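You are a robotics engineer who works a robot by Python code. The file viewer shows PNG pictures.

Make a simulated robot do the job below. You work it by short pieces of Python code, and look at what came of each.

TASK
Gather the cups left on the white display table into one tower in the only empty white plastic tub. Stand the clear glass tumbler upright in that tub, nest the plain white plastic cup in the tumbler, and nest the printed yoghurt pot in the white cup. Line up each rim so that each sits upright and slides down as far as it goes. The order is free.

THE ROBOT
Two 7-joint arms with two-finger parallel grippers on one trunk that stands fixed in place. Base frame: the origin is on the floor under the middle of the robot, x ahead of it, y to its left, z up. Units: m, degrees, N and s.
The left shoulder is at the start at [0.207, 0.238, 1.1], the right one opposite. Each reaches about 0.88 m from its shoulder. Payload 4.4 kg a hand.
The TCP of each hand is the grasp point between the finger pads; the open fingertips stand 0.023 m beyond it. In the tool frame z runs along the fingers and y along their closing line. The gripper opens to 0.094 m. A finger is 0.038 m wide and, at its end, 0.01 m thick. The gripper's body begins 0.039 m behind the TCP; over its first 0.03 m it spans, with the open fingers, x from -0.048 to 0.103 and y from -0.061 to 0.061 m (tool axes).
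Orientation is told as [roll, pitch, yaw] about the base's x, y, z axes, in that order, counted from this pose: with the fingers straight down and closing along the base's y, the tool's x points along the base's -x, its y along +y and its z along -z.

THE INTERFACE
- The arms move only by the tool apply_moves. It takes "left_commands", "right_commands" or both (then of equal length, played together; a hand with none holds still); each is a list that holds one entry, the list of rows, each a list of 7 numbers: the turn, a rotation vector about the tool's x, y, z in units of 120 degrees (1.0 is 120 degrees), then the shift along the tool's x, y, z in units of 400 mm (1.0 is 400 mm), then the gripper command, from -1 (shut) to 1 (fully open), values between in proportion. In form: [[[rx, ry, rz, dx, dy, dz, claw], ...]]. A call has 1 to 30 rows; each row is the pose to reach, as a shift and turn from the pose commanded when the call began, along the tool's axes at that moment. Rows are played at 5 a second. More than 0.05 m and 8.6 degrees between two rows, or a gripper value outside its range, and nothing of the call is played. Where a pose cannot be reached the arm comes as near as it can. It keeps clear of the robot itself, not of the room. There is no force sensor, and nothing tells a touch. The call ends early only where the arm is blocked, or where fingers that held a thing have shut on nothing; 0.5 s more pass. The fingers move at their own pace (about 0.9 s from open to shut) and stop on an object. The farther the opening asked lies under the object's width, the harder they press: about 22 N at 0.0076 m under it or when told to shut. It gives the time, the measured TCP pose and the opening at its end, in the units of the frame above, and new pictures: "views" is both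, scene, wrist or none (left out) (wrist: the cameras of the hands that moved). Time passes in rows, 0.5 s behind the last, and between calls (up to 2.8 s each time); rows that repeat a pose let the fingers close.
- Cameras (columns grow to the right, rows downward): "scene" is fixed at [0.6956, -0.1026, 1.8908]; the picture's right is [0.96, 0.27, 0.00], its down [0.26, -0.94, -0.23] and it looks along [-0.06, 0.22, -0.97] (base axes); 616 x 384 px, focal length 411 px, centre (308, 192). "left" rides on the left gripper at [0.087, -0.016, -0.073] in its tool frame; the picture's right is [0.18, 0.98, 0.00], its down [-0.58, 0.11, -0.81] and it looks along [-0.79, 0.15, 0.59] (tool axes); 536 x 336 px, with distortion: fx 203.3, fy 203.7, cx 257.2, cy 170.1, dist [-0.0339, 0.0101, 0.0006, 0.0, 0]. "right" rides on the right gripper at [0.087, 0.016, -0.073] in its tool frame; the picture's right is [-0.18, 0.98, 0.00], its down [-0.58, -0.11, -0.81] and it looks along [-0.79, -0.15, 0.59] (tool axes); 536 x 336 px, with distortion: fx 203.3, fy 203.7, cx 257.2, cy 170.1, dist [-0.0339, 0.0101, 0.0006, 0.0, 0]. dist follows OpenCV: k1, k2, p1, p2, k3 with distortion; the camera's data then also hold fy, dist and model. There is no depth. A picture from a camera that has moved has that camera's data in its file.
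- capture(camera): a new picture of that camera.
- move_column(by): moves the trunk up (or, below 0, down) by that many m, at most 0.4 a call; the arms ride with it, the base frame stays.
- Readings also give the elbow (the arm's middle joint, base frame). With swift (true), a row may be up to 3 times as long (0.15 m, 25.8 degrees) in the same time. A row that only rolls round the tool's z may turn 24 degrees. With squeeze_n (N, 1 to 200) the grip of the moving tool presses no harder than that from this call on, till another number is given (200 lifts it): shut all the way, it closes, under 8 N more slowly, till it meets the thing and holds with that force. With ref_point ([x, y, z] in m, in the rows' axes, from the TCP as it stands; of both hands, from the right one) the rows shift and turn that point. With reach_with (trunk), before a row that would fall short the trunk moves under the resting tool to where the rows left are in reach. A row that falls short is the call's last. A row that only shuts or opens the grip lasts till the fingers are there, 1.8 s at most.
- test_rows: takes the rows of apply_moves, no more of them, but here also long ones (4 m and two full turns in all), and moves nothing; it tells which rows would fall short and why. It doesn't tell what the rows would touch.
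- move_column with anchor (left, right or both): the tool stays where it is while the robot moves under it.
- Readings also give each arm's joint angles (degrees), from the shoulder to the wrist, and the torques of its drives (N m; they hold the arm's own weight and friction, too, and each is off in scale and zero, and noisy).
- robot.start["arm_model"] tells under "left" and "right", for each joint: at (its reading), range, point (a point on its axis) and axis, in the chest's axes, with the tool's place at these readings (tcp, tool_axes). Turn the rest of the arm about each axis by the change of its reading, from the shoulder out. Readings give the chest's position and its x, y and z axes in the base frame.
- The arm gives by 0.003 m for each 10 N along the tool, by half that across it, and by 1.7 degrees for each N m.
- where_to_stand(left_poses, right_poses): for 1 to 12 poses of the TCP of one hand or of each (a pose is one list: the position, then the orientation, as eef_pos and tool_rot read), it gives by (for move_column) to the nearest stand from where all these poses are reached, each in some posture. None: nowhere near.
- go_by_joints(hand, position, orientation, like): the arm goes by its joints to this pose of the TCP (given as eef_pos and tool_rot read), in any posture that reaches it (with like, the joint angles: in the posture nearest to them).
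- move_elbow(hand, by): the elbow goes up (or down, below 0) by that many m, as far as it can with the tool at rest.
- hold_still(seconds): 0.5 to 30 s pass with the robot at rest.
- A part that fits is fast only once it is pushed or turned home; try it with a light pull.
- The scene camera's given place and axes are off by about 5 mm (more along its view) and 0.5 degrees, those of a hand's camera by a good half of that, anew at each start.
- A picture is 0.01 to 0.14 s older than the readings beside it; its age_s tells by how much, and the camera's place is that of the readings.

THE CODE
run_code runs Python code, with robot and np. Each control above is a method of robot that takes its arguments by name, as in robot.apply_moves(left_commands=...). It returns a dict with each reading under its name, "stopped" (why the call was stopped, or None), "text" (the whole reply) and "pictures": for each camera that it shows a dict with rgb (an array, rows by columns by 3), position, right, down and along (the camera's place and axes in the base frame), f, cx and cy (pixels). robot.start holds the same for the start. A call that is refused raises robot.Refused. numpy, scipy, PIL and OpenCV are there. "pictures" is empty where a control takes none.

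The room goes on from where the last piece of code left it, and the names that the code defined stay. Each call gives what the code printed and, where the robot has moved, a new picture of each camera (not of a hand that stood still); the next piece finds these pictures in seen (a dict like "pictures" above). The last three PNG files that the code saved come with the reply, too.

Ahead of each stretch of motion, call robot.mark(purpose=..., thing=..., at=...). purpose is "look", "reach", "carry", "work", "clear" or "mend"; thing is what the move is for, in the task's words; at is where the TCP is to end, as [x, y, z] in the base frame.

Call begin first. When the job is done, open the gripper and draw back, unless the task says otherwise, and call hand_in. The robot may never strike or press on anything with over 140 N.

Request:
begin()

```text
The code runs in /workdir/runs/start0.
t: 0.0
left_eef_pos: [0.5283, 0.2374, 1.1279]
left_tool_rot: [0.0, 0.0, 0.0]
left_finger_gap: 0.0941
left_joint angles: [96.1, 79.1, -26.9, 127.9, 114.5, -115.2, 78.1]
left_joint torques: [14.45, 8.15, 7.03, -4.48, 0.03, 0.06, 0.06]
left_elbow: [0.4343, 0.5307, 1.1318]
right_eef_pos: [0.4088, -0.213, 1.2129]
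right_tool_rot: [-0.1, 0.2, 0.0]
right_finger_gap: 0.0943
right_joint angles: [116.7, 79.3, -24.7, 135.2, -38.9, 115.2, -79.7]
right_joint torques: [12.82, 4.11, 5.65, -6.32, -0.18, 0.06, -0.04]
right_elbow: [0.4394, -0.5141, 1.2058]
trunk travel left (down, up): [-0.109, 0.28]
chest position: [0.1594, -0.0003, 1.1009]
chest axes: [[0.8682, -0.0004, -0.4961], [0.0004, 1.0, 0.0], [0.4961, -0.0002, 0.8682]]
at 0 s; pictures: scene, right, left
```

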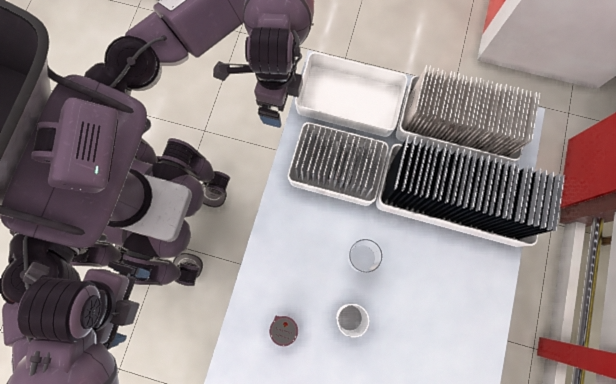

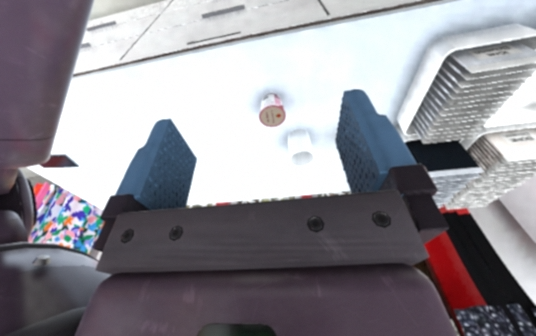

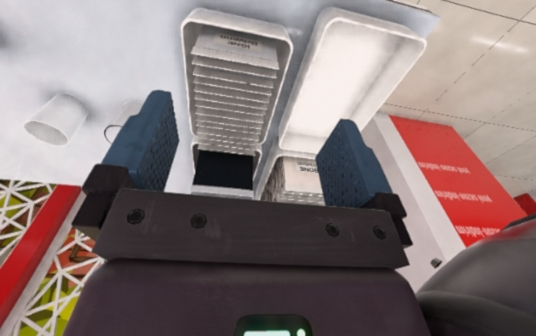

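```python
from PIL import Image
import cv2, json
st=robot.start
print(st.keys())
for k,p in st['pictures'].items():
    print(k,{a:b for a,b in p.items() if a!='rgb'})
print(st['arm_model'])
def crop(rgb,box,s,name):
    im=Image.fromarray(np.asarray(rgb,dtype=np.uint8)).crop(box)
    im=im.resize((im.width*s,im.height*s),Image.BICUBIC); im.save(name)
crop(st['pictures']['scene']['rgb'],(250,220,400,360),7,'a.png')
crop(st['pictures']['right']['rgb'],(230,70,350,190),8,'b.png')
crop(st['pictures']['left']['rgb'],(10,60,170,180),6,'c.png')
```

```text
dict_keys(['stopped', 'text', 't', 'left_eef_pos', 'left_tool_rot', 'left_finger_gap', 'left_joint angles', 'left_joint torques', 'left_elbow', 'right_eef_pos', 'right_tool_rot', 'right_finger_gap', 'right_joint angles', 'right_joint torques', 'right_elbow', 'trunk travel left (down, up)', 'chest position', 'chest axes', 'pictures', 'arm_model'])
scene {'position': array([ 0.6956, -0.1026,  1.8908]), 'right': array([0.9639, 0.2662, 0.    ]), 'down': array([ 0.259 , -0.9377, -0.2317]), 'along': array([-0.0617,  0.2234, -0.9728]), 'f': 411.4, 'cx': 308.0, 'cy': 192.0, 'age_s': 0.094}
right {'position': array([ 0.3199, -0.1965,  1.2847]), 'right': array([1.857e-01, 9.826e-01, 1.000e-04]), 'down': array([ 0.5828, -0.1102,  0.8052]), 'along': array([ 0.7911, -0.1494, -0.5931]), 'f': 203.3, 'cx': 257.2, 'cy': 170.1, 'fy': 203.7, 'dist': array([-0.0339,  0.0101,  0.0006,  0.    ,  0.    ]), 'model': 'radial', 'age_s': 0.032}
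left {'position': array([0.4414, 0.2225, 1.2014]), 'right': array([-1.839e-01,  9.829e-01, -5.000e-04]), 'down': array([0.582 , 0.1092, 0.8058]), 'along': array([ 0.7921,  0.1479, -0.5922]), 'f': 203.3, 'cx': 257.2, 'cy': 170.1, 'fy': 203.7, 'dist': array([-0.0339,  0.0101,  0.0006,  0.    ,  0.    ]), 'model': 'radial', 'age_s': 0.022}
{'left': {'at': [96.1, 79.07, -26.89, 127.88, 114.52, -115.17, 78.12], 'range': [[-66.0, 170.0], [-23.0, 147.0], [-147.0, 147.0], [2.0, 144.0], [-164.0, 164.0], [-115.0, 115.0], [-172.0, 172.0]], 'point': [[0.02, 0.1708, 0.0], [0.0417, 0.2376, 0.0231], [0.0944, 0.3306, 0.0577], [0.2267, 0.5324, 0.1647], [0.2389, 0.4459, 0.2395], [0.2272, 0.2377, 0.348], [0.2545, 0.2377, 0.3002]], 'axis': [[0.0, -0.9553, -0.2955], [-0.1062, -0.2938, 0.9499], [-0.4686, -0.8278, -0.3085], [0.8302, -0.2934, -0.474], [0.0495, 0.8858, -0.4615], [-0.8497, -0.2055, -0.4856], [-0.4961, 0.0, 0.8682]], 'slides': [False, False, False, False, False, False, False], 'tcp': [0.3076, 0.2377, 0.2073], 'tool_axes': [[-0.8682, 0.0003, -0.4961], [0.0003, 1.0, 0.0002], [0.4961, 0.0, -0.8682]]}, 'right': {'at': [116.68, 79.35, -24.72, 135.22, -38.89, 115.16, -79.72], 'range': [[-66.0, 170.0], [-23.0, 147.0], [-147.0, 147.0], [2.0, 144.0], [-164.0, 164.0], [-115.0, 115.0], [-172.0, 172.0]], 'point': [[0.02, -0.1708, 0.0], [0.0395, -0.2354, 0.0302], [0.0864, -0.3233, 0.0821], [0.1933, -0.5134, 0.2308], [0.1621, -0.4217, 0.2929], [0.0797, -0.2124, 0.3609], [0.1069, -0.2124, 0.3131]], 'axis': [[0.0, -0.9553, 0.2955], [0.4489, -0.2641, -0.8537], [0.4173, -0.7828, 0.4616], [-0.9055, -0.4015, 0.1378], [-0.3508, 0.8906, 0.2895], [-0.8548, -0.1782, -0.4874], [0.4953, 0.0001, -0.8687]], 'slides': [False, False, False, False, False, False, False], 'tcp': [0.1599, -0.2124, 0.2202], 'tool_axes':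 [[-0.8687, 0.0002, -0.4953], [0.0001, 1.0, 0.0002], [0.4953, 0.0001, -0.8687]]}}
at 0 s; pictures: a.png, b.png, c.png
```

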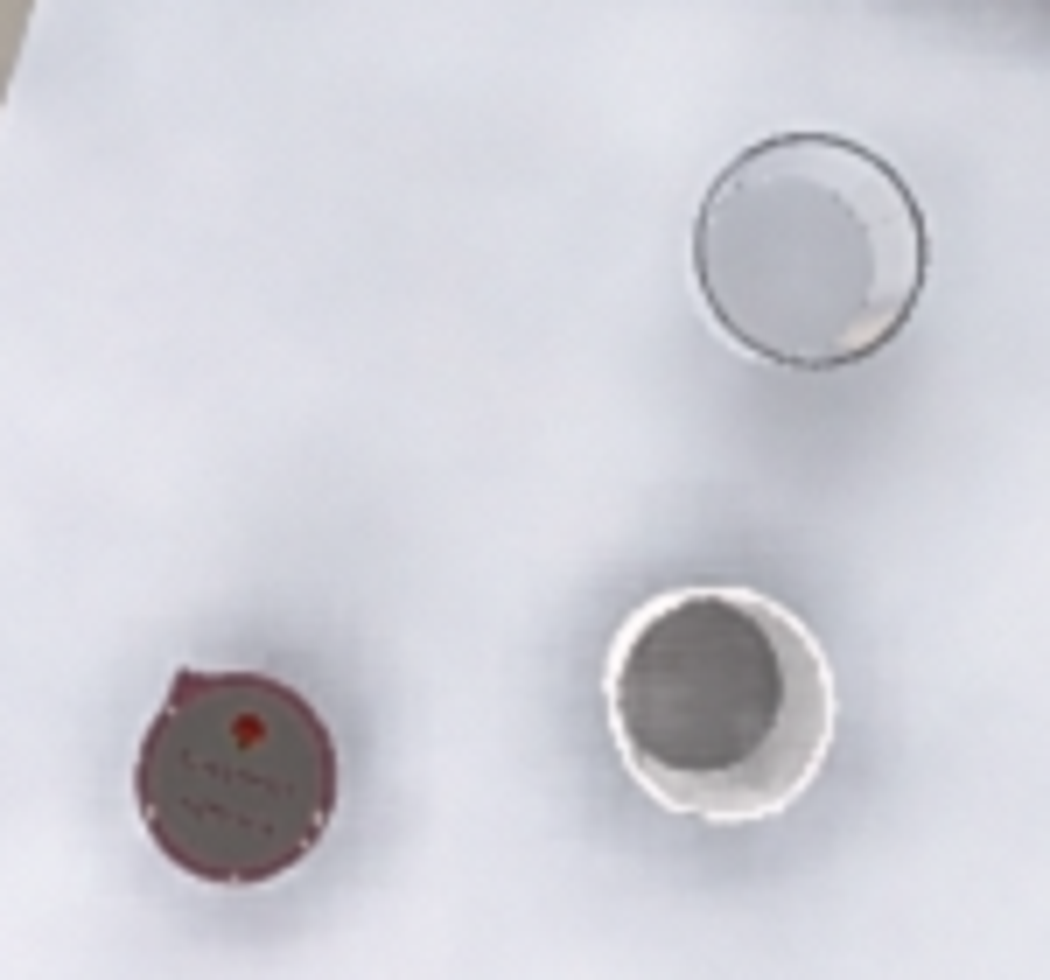

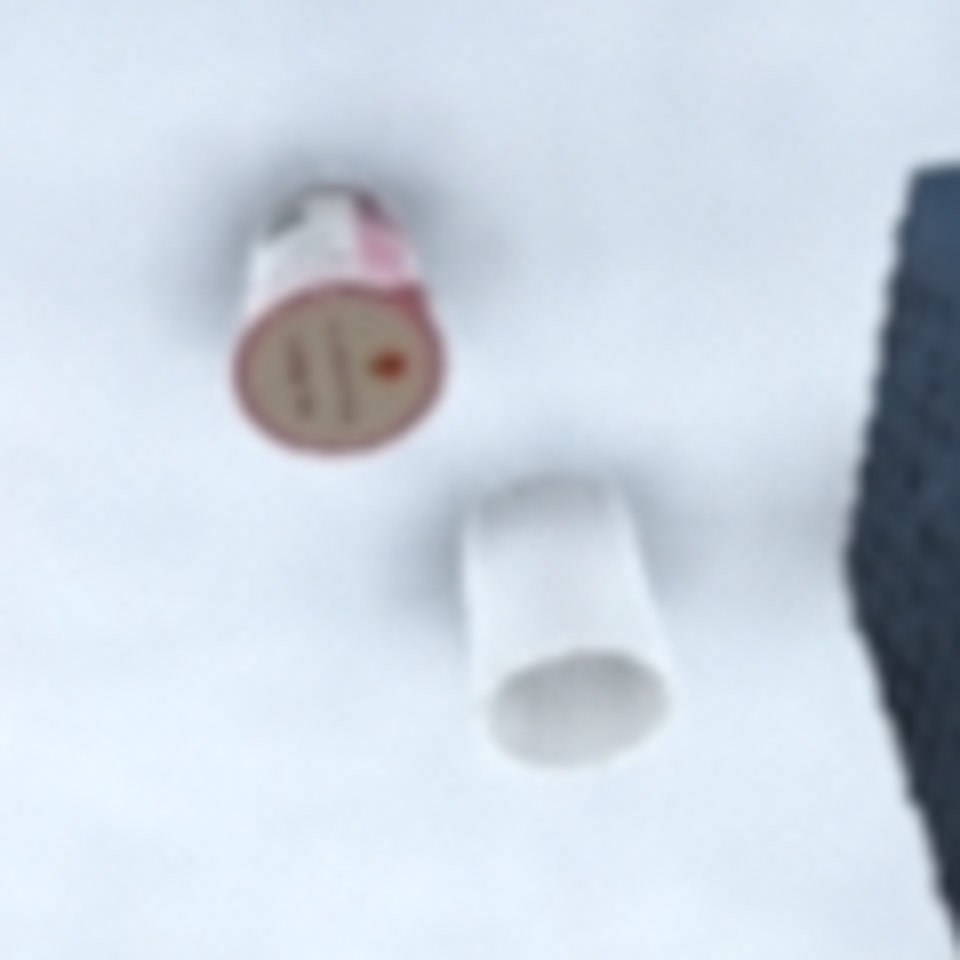

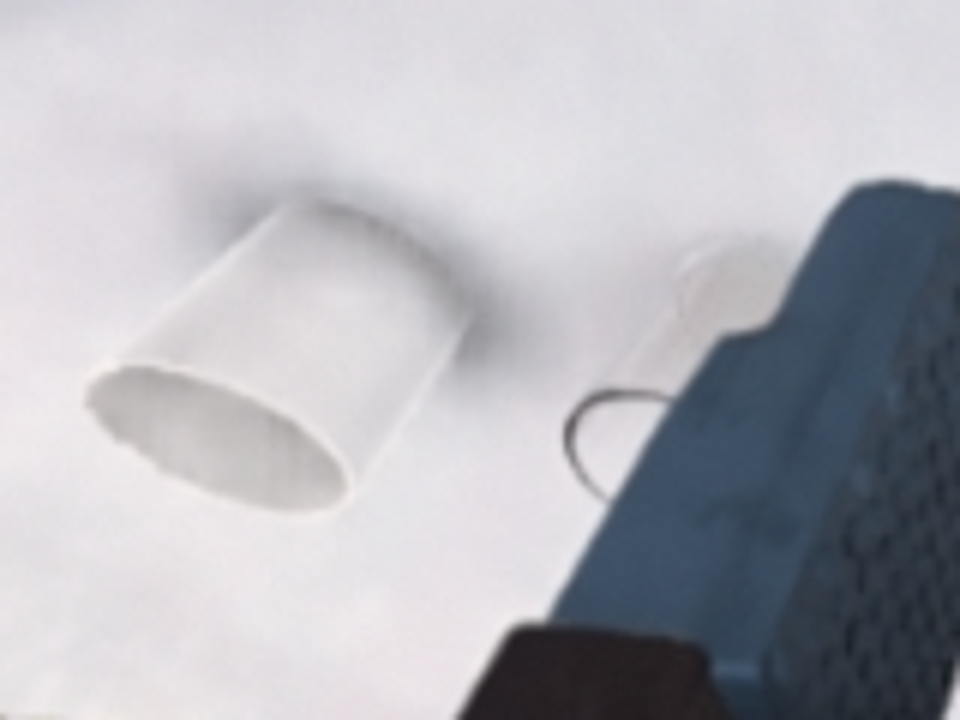

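```python
from scipy.spatial.transform import Rotation as Rot
from scipy.optimize import least_squares
def camR(p): 
    M=np.array([p['right'],p['down'],p['along']],float)
    U,_,Vt=np.linalg.svd(M); return U@Vt
def Kd(p):
    return np.array([[p['f'],0,p['cx']],[0,p.get('fy',p['f']),p['cy']],[0,0,1.]]), np.array(p.get('dist',np.zeros(5)),float)
def proj(p,X):
    X=np.atleast_2d(np.array(X,float)); c=(X-p['position'])@camR(p).T
    K,d=Kd(p); uv,_=cv2.projectPoints(c.reshape(-1,1,3),np.zeros(3),np.zeros(3),K,d); return uv.reshape(-1,2)
def ray(p,uv):
    K,d=Kd(p); n=cv2.undistortPoints(np.array(uv,float).reshape(-1,1,2),K,d).reshape(-1,2)
    r=np.c_[n,np.ones(len(n))]@camR(p); r/=np.linalg.norm(r,axis=1)[:,None]; return r if len(r)>1 else r[0]
def onz(p,uv,z):
    r=ray(p,uv); o=np.array(p['position'])
    return o+r*((z-o[2])/r[...,2])[...,None]
def tri(obs):
    A=np.zeros((3,3));b=np.zeros(3)
    for p,uv in obs:
        r=ray(p,uv);M=np.eye(3)-np.outer(r,r);A+=M;b+=M@p['position']
    X=np.linalg.solve(A,b); return X,[np.round(proj(p,X)[0]-uv,2) for p,uv in obs]
def avg(cam,n=6):
    ps=[robot.capture(camera=cam)['pictures'][cam] for i in range(n)]
    p=dict(ps[-1]); p['rgb']=np.mean([np.asarray(q['rgb'],float) for q in ps],0); return p
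S0=avg('scene');R0=avg('right');L0=avg('left')
print(robot.capture(camera='scene')['text'])
print('white',tri([(S0,(250+719/7-.5,220+704/7-.5)),(R0,(230+579/8-.5,70+710/8-.5)),(L0,(10+219/6-.5,60+439/6-.5))]))
print('yog',tri([(S0,(250+237/7-.5,220+778/7-.5)),(R0,(230+339/8-.5,70+370/8-.5))]))
crop(S0['rgb'],(260,30,440,220),5,'a.png')
crop(R0['rgb'],(0,0,536,336),3,'b.png')
crop(L0['rgb'],(0,0,536,336),3,'c.png')
```

```text
taken
white (array([ 0.80626873, -0.14905373,  0.89604674]), [array([-3.4 ,  2.96]), array([1.  , 0.26]), array([4.83, 2.03])])
yog (array([ 0.66420021, -0.21608995,  0.8544382 ]), [array([-0.63,  2.75]), array([ 2.38, -0.62])])
at 0 s; pictures: a.png, b.png, c.png
```

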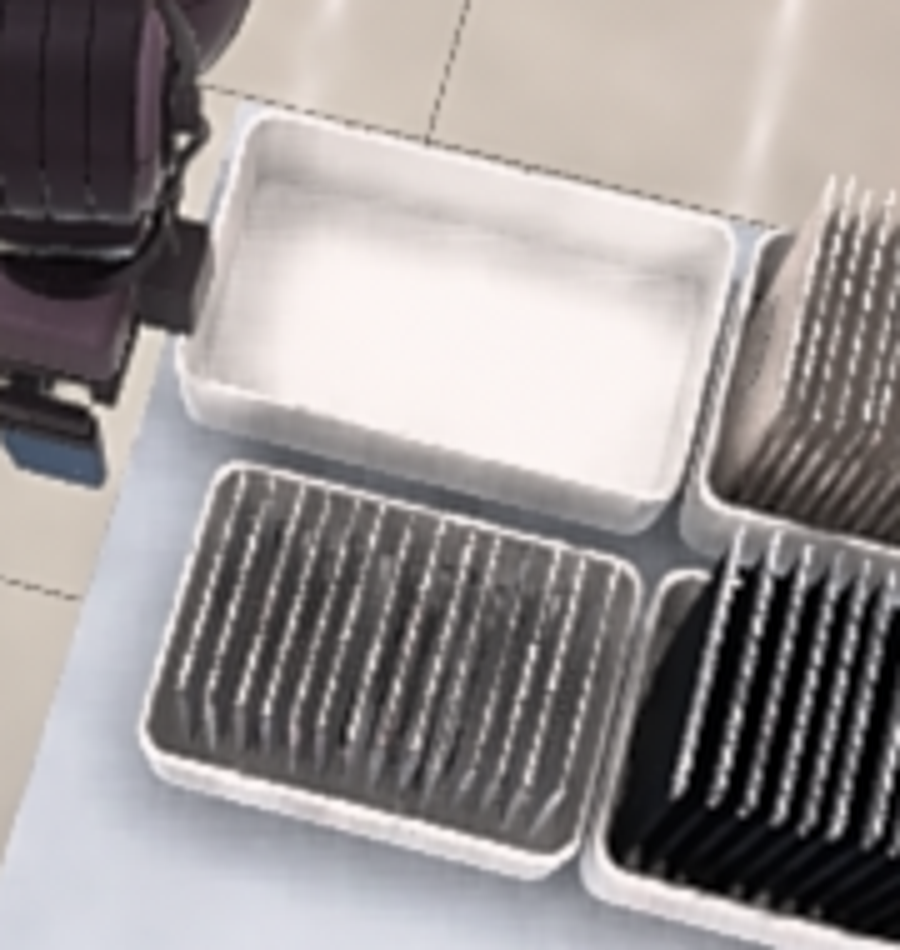

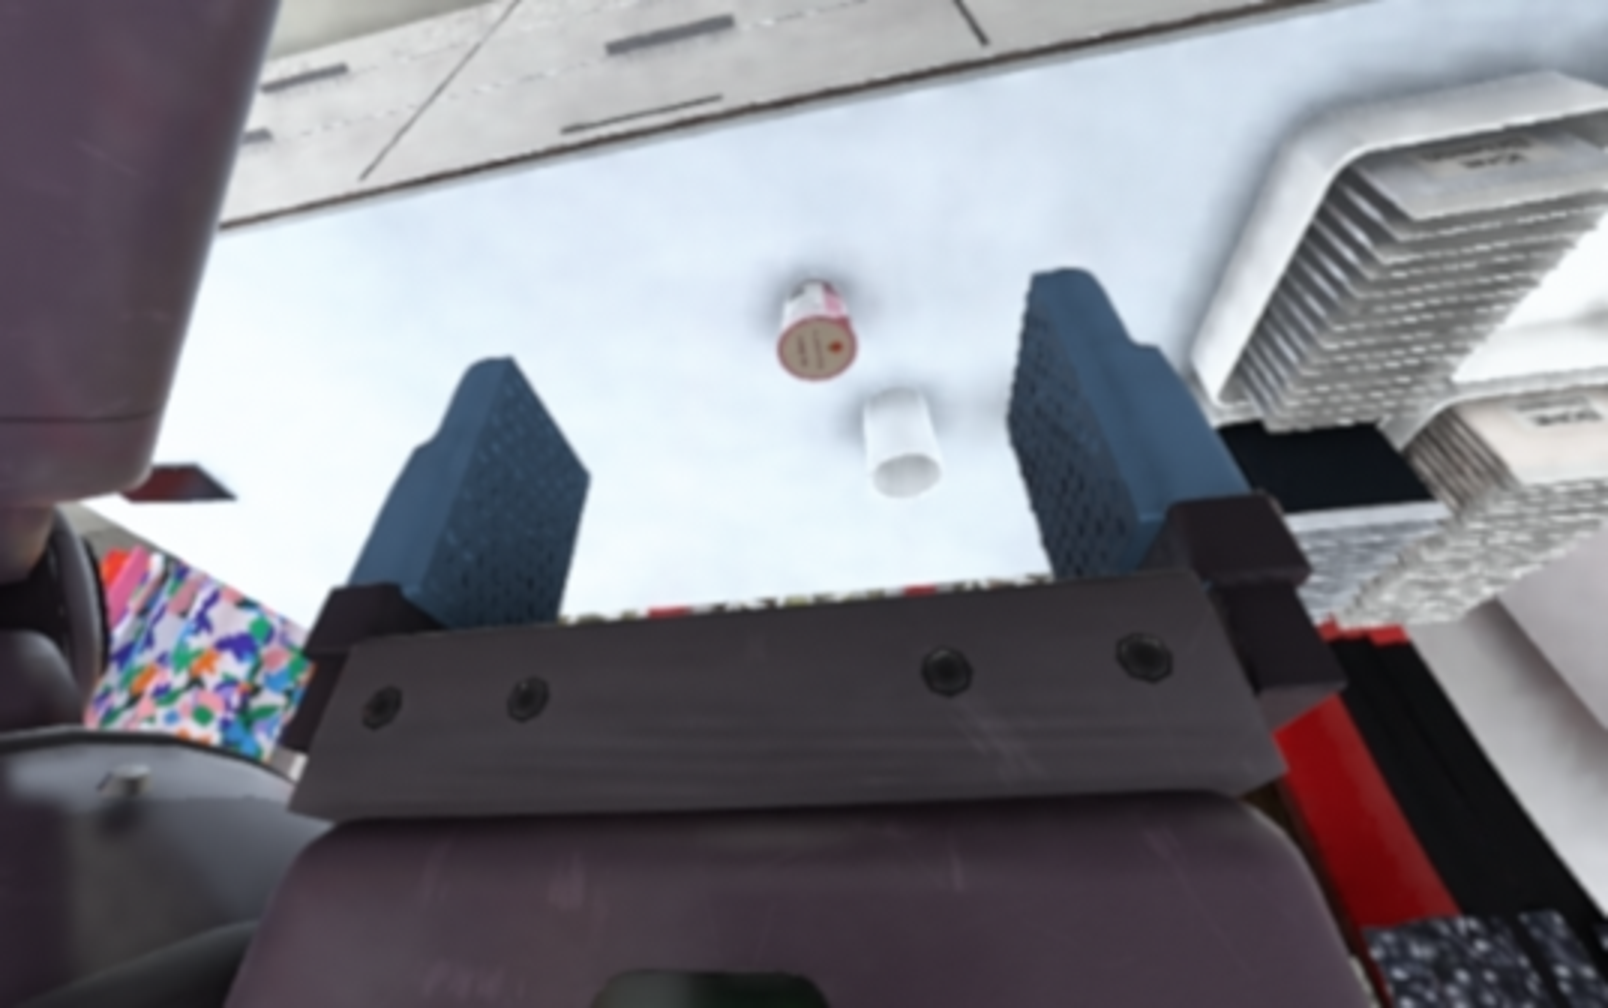

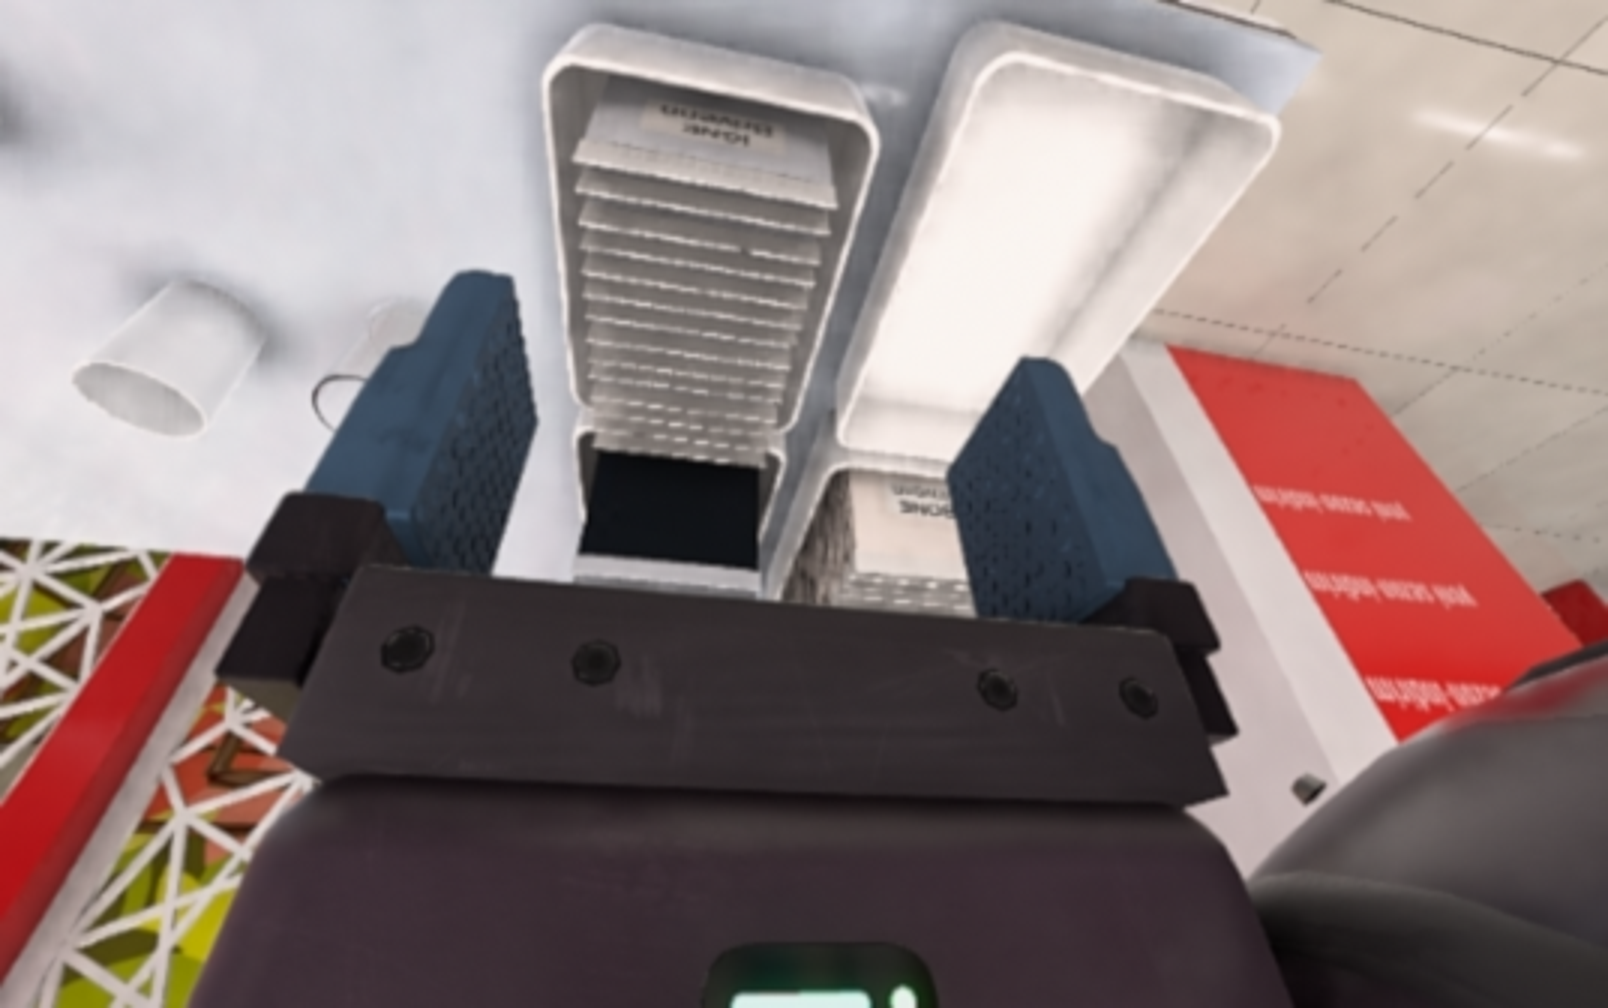

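```python
from PIL import ImageDraw
def view(p,box,s,name,curves=(),stretch=None,grid=10,pts=()):
    a=np.asarray(p['rgb'],float)[box[1]:box[3],box[0]:box[2]]
    if stretch is not None:
        lo,hi=stretch; a=(a-lo)/(hi-lo)*255
    a=cv2.resize(a.astype(np.float32),None,fx=s,fy=s,interpolation=cv2.INTER_CUBIC)
    im=Image.fromarray(np.clip(a,0,255).astype(np.uint8)); d=ImageDraw.Draw(im)
    T=lambda uv:((uv[0]-box[0]+.5)*s,(uv[1]-box[1]+.5)*s)
    if grid:
        for u in range(-(-box[0]//grid)*grid,box[2],grid):
            x=T((u,0))[0]; d.line([(x,0),(x,6)],fill=(255,0,0)); d.text((x+2,6),str(u),fill=(255,0,0))
            for v in range(-(-box[1]//grid)*grid,box[3],grid):
                y=T((u,v))[1]; d.ellipse([x-1,y-1,x+1,y+1],fill=(255,0,0))
        for v in range(-(-box[1]//grid)*grid,box[3],grid):
            y=T((0,v))[1]; d.line([(0,y),(6,y)],fill=(255,0,0)); d.text((8,y-5),str(v),fill=(255,0,0))
    cols=[(0,200,0),(0,0,255),(255,128,0),(255,0,255),(0,200,200),(200,200,0)]
    for i,c in enumerate(curves):
        for uv in proj(p,c):
            x,y=T(uv); d.ellipse([x-1.2,y-1.2,x+1.2,y+1.2],fill=cols[i%6])
    for i,c in enumerate(pts):
        for uv in c:
            x,y=T(uv); d.ellipse([x-1.5,y-1.5,x+1.5,y+1.5],fill=cols[(i+2)%6])
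    im.save(name)
view(R0,(90,80,460,290),4,'a.png',stretch=(0,150),grid=20)
view(L0,(60,80,430,290),4,'b.png',stretch=(0,150),grid=20)
view(S0,(0,0,616,384),3,'c.png',grid=40)
```

```text
at 0 s; pictures: a.png, b.png, c.png
```

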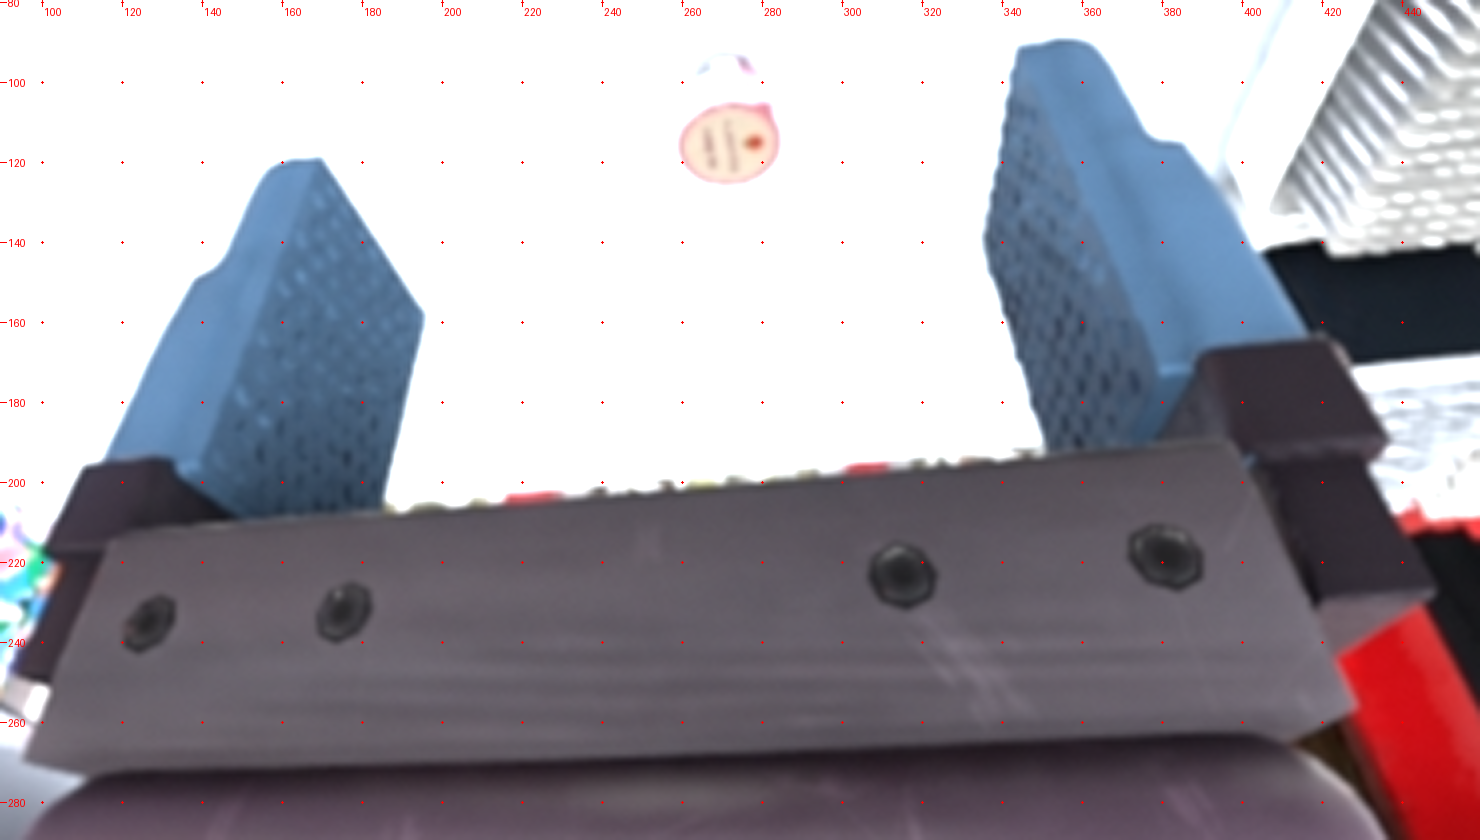

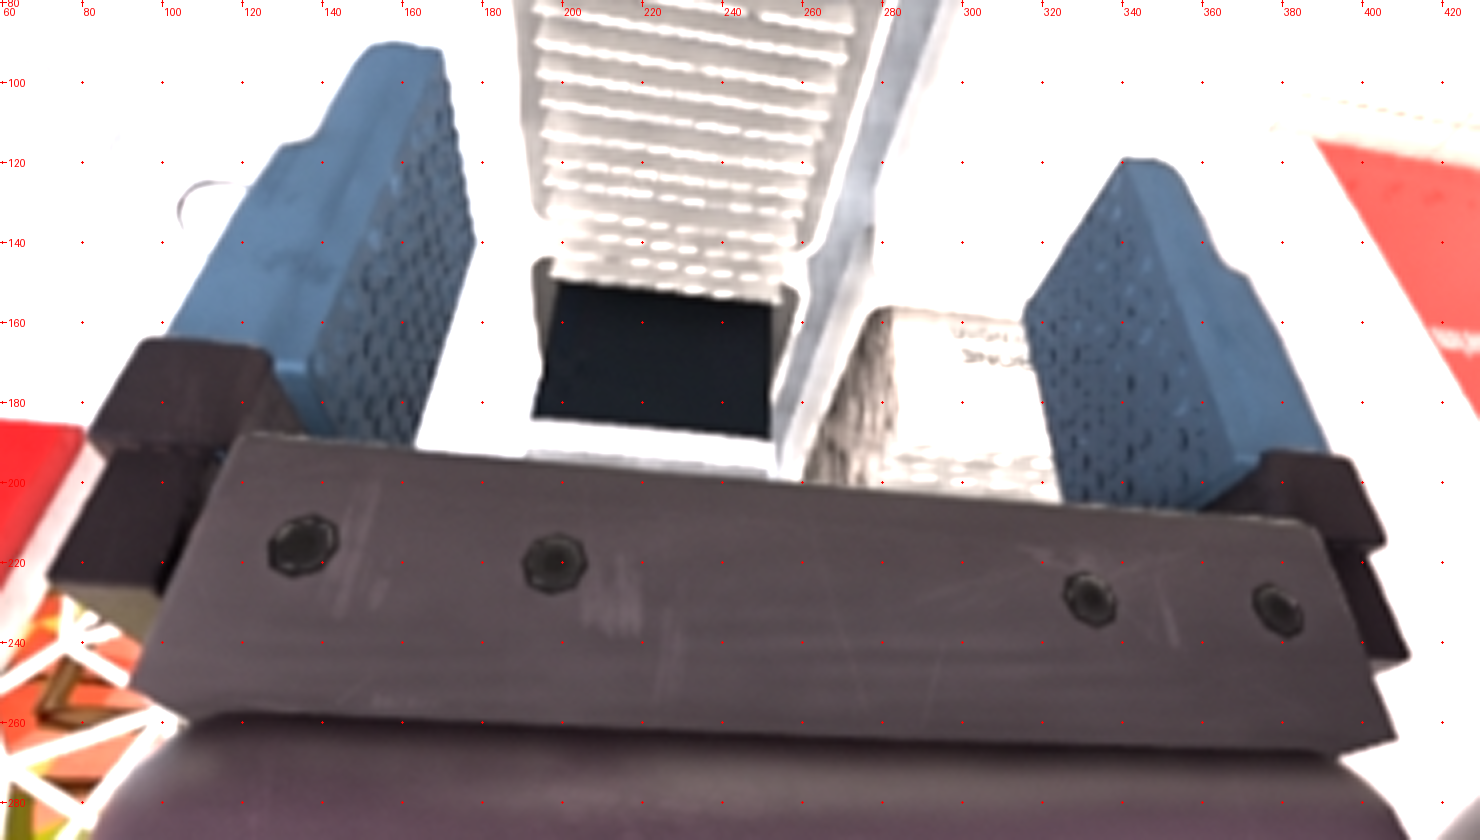

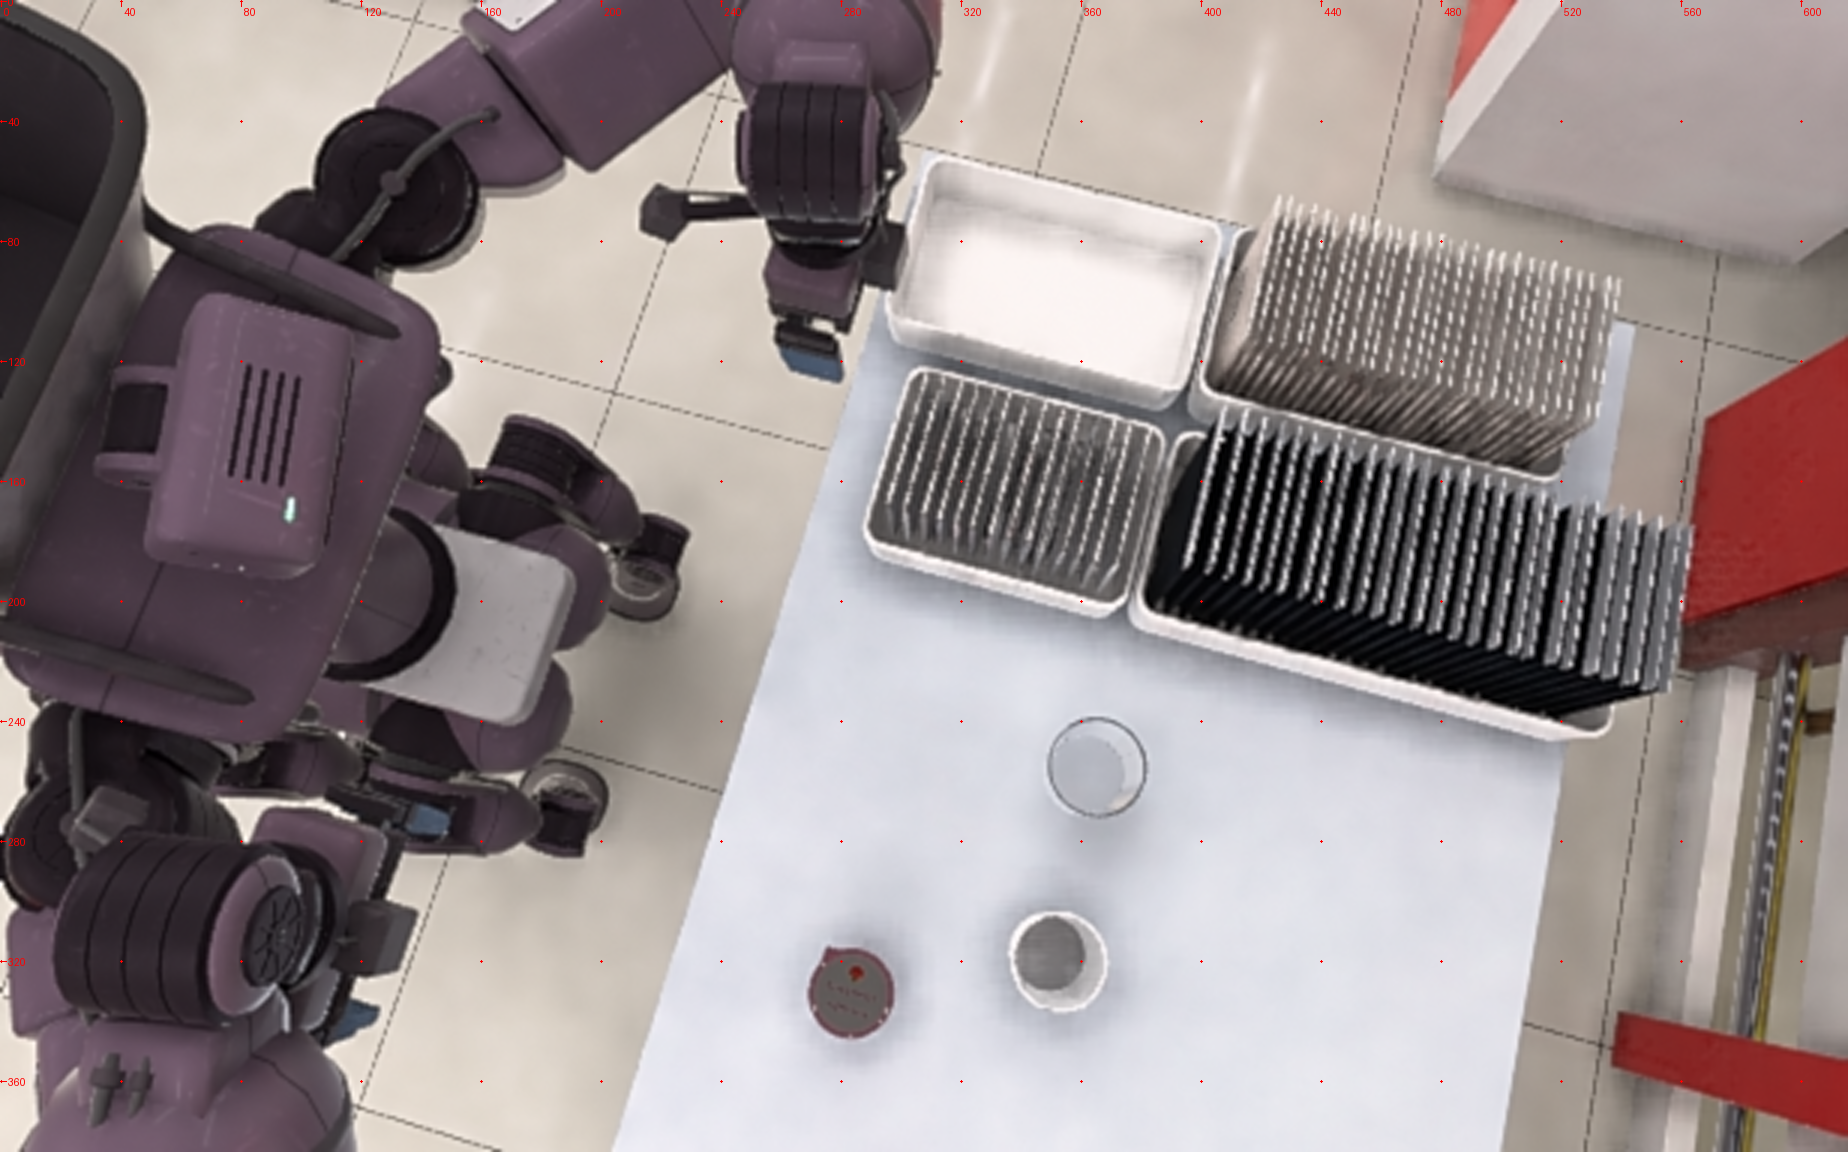

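```python
R_home=np.diag([-1.,1,-1])
def rpy2R(rpy): return Rot.from_euler('xyz',rpy,degrees=True).as_matrix()@R_home
def R2rpy(R): return Rot.from_matrix(R@R_home.T).as_euler('xyz',degrees=True)
def corr(p,c):
    # c: 3 shift (camera axes, m), 3 rot (camera axes, rad)
    M=camR(p); q=dict(p); q['position']=np.array(p['position'])+M.T@c[:3]
    M2=Rot.from_rotvec(c[3:]).as_matrix()@M; q['right'],q['down'],q['along']=M2; return q
px=lambda box,s,X,Y:np.array([box[0]+X/s-.5,box[1]+Y/s-.5])
fr=[((321,158),(1019,46)),((425,315),(984,238)),((150,622),(1166,556)),((344,612),(902,575)),((113,531),(1226,438)),((24,760),(1357,708)),((84,466),(1330,336)),((170,458),(1200,350))]
fl=[((441,49),(1124,157)),((476,241),(1023,314)),((303,545),(1278,610)),((554,563),(1090,600)),((243,433),(1313,522)),((128,687),(1398,739)),((143,338),(1351,457)),((268,349),(1267,451))]
FR=np.array([[px((90,80),4,*a) for a in f] for f in fr]);FL=np.array([[px((60,80),4,*a) for a in f] for f in fl])
TR0=(np.array(st['right_eef_pos']),rpy2R(st['right_tool_rot']));TL0=(np.array(st['left_eef_pos']),rpy2R(st['left_tool_rot']))
G0=np.array([[.019,.047,.023],[-.019,.047,.023],[.025,.04,-.045],[.025,.02,-.045],[.025,.047,-.039],[.025,.047,-.055],[.02,.06,-.02],[.02,.05,-.02]])
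def grip_res(cR,cL,G):
    r=[]
    for p,c,T,F in((R0,cR,TR0,FR),(L0,cL,TL0,FL)):
        q=corr(p,c)
        for s,sg in enumerate((-1,1)):
            e=proj(q,T[0]+(G*[1,sg,1])@T[1].T)-F[:,s]
            r.append((e/np.array([.5,.7,.25,.25,.6,.5,.8,.8])[:,None]).ravel())
    r.append([(G[0,1]-.0471)/.0004,(G[1,1]-.0471)/.0004,(G[0,0]+G[1,0])/.001,(G[0,2]-G[1,2])/.0007,(G[0,0]-G[1,0]-.037)/.002,(G[0,2]-.0228)/.001])
    return np.concatenate(r)
def prior(c,sp,sr): return np.r_[c[:3]/sp,c[3:]/np.radians(sr)]
def f(x):
    return np.r_[grip_res(x[:6],x[6:12],x[12:].reshape(-1,3)),prior(x[:6],.002,.3),prior(x[6:12],.002,.3)]
o=least_squares(f,np.r_[np.zeros(12),G0.ravel()],x_scale=.001)
np.set_printoptions(precision=4,suppress=True,linewidth=150)
print(o.cost,o.x[:3]*1e3,np.degrees(o.x[3:6]),o.x[6:9]*1e3,np.degrees(o.x[9:12]));print(o.x[12:].reshape(-1,3));print(o.fun.round(1))
cR,cL,G=o.x[:6],o.x[6:12],o.x[12:].reshape(-1,3)
print('white',tri([(corr(R0,cR),(230+579/8-.5,70+710/8-.5)),(corr(L0,cL),(10+219/6-.5,60+439/6-.5))]))
view(S0,(255,228,395,356),8,'a.png',stretch=(100,255))
view(R0,(245,80,335,180),10,'b.png',stretch=(130,255))
view(L0,(15,80,150,155),10,'c.png',stretch=(150,250))
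```

```text
18.63669889816575 [0.4243 2.2423 5.7961] [-0.0474  0.1765  0.207 ] [-0.2062 -0.9165  2.228 ] [ 0.3095 -0.1437 -0.1274]
[[ 0.0182  0.0476  0.0219]
 [-0.0173  0.0474  0.0219]
 [ 0.0261  0.0391 -0.0481]
 [ 0.026   0.0215 -0.0481]
 [ 0.0267  0.0458 -0.0398]
 [ 0.0255  0.0467 -0.0582]
 [ 0.0202  0.0608 -0.0279]
 [ 0.0198  0.0505 -0.0277]]
[ 0.4 -0.9  0.8 -0.9 -0.1  1.1 -0.  -0.   0.7  0.8 -0.4 -0.5 -0.2 -0.4 -0.2 -0.5 -0.  -0.4  0.2  1.7  0.  -0.6  0.3  0.3  0.4 -0.7 -1.  -0.1  0.1
  0.4  0.1  0.3  0.4  0.9  0.1  0.6  0.1 -0.3  0.2  0.6  0.5 -0.6 -1.1  0.3  0.1 -0.4  0.   0.3  0.2  0.2  0.2 -1.4 -0.1  0.   0.  -0.9  0.7  0.8
 -0.4  0.2 -0.2  0.4 -0.2 -0.2  1.3  0.8  0.9 -0.1 -0.7 -0.9  0.2  1.1  2.9 -0.2  0.6  0.7 -0.1 -0.5  1.1  1.  -0.5 -0.4]
white (array([ 0.8063, -0.1548,  0.8945]), [array([-0.04, -0.47]), array([-0.07,  0.67])])
at 0 s; pictures: a.png, b.png, c.png
```

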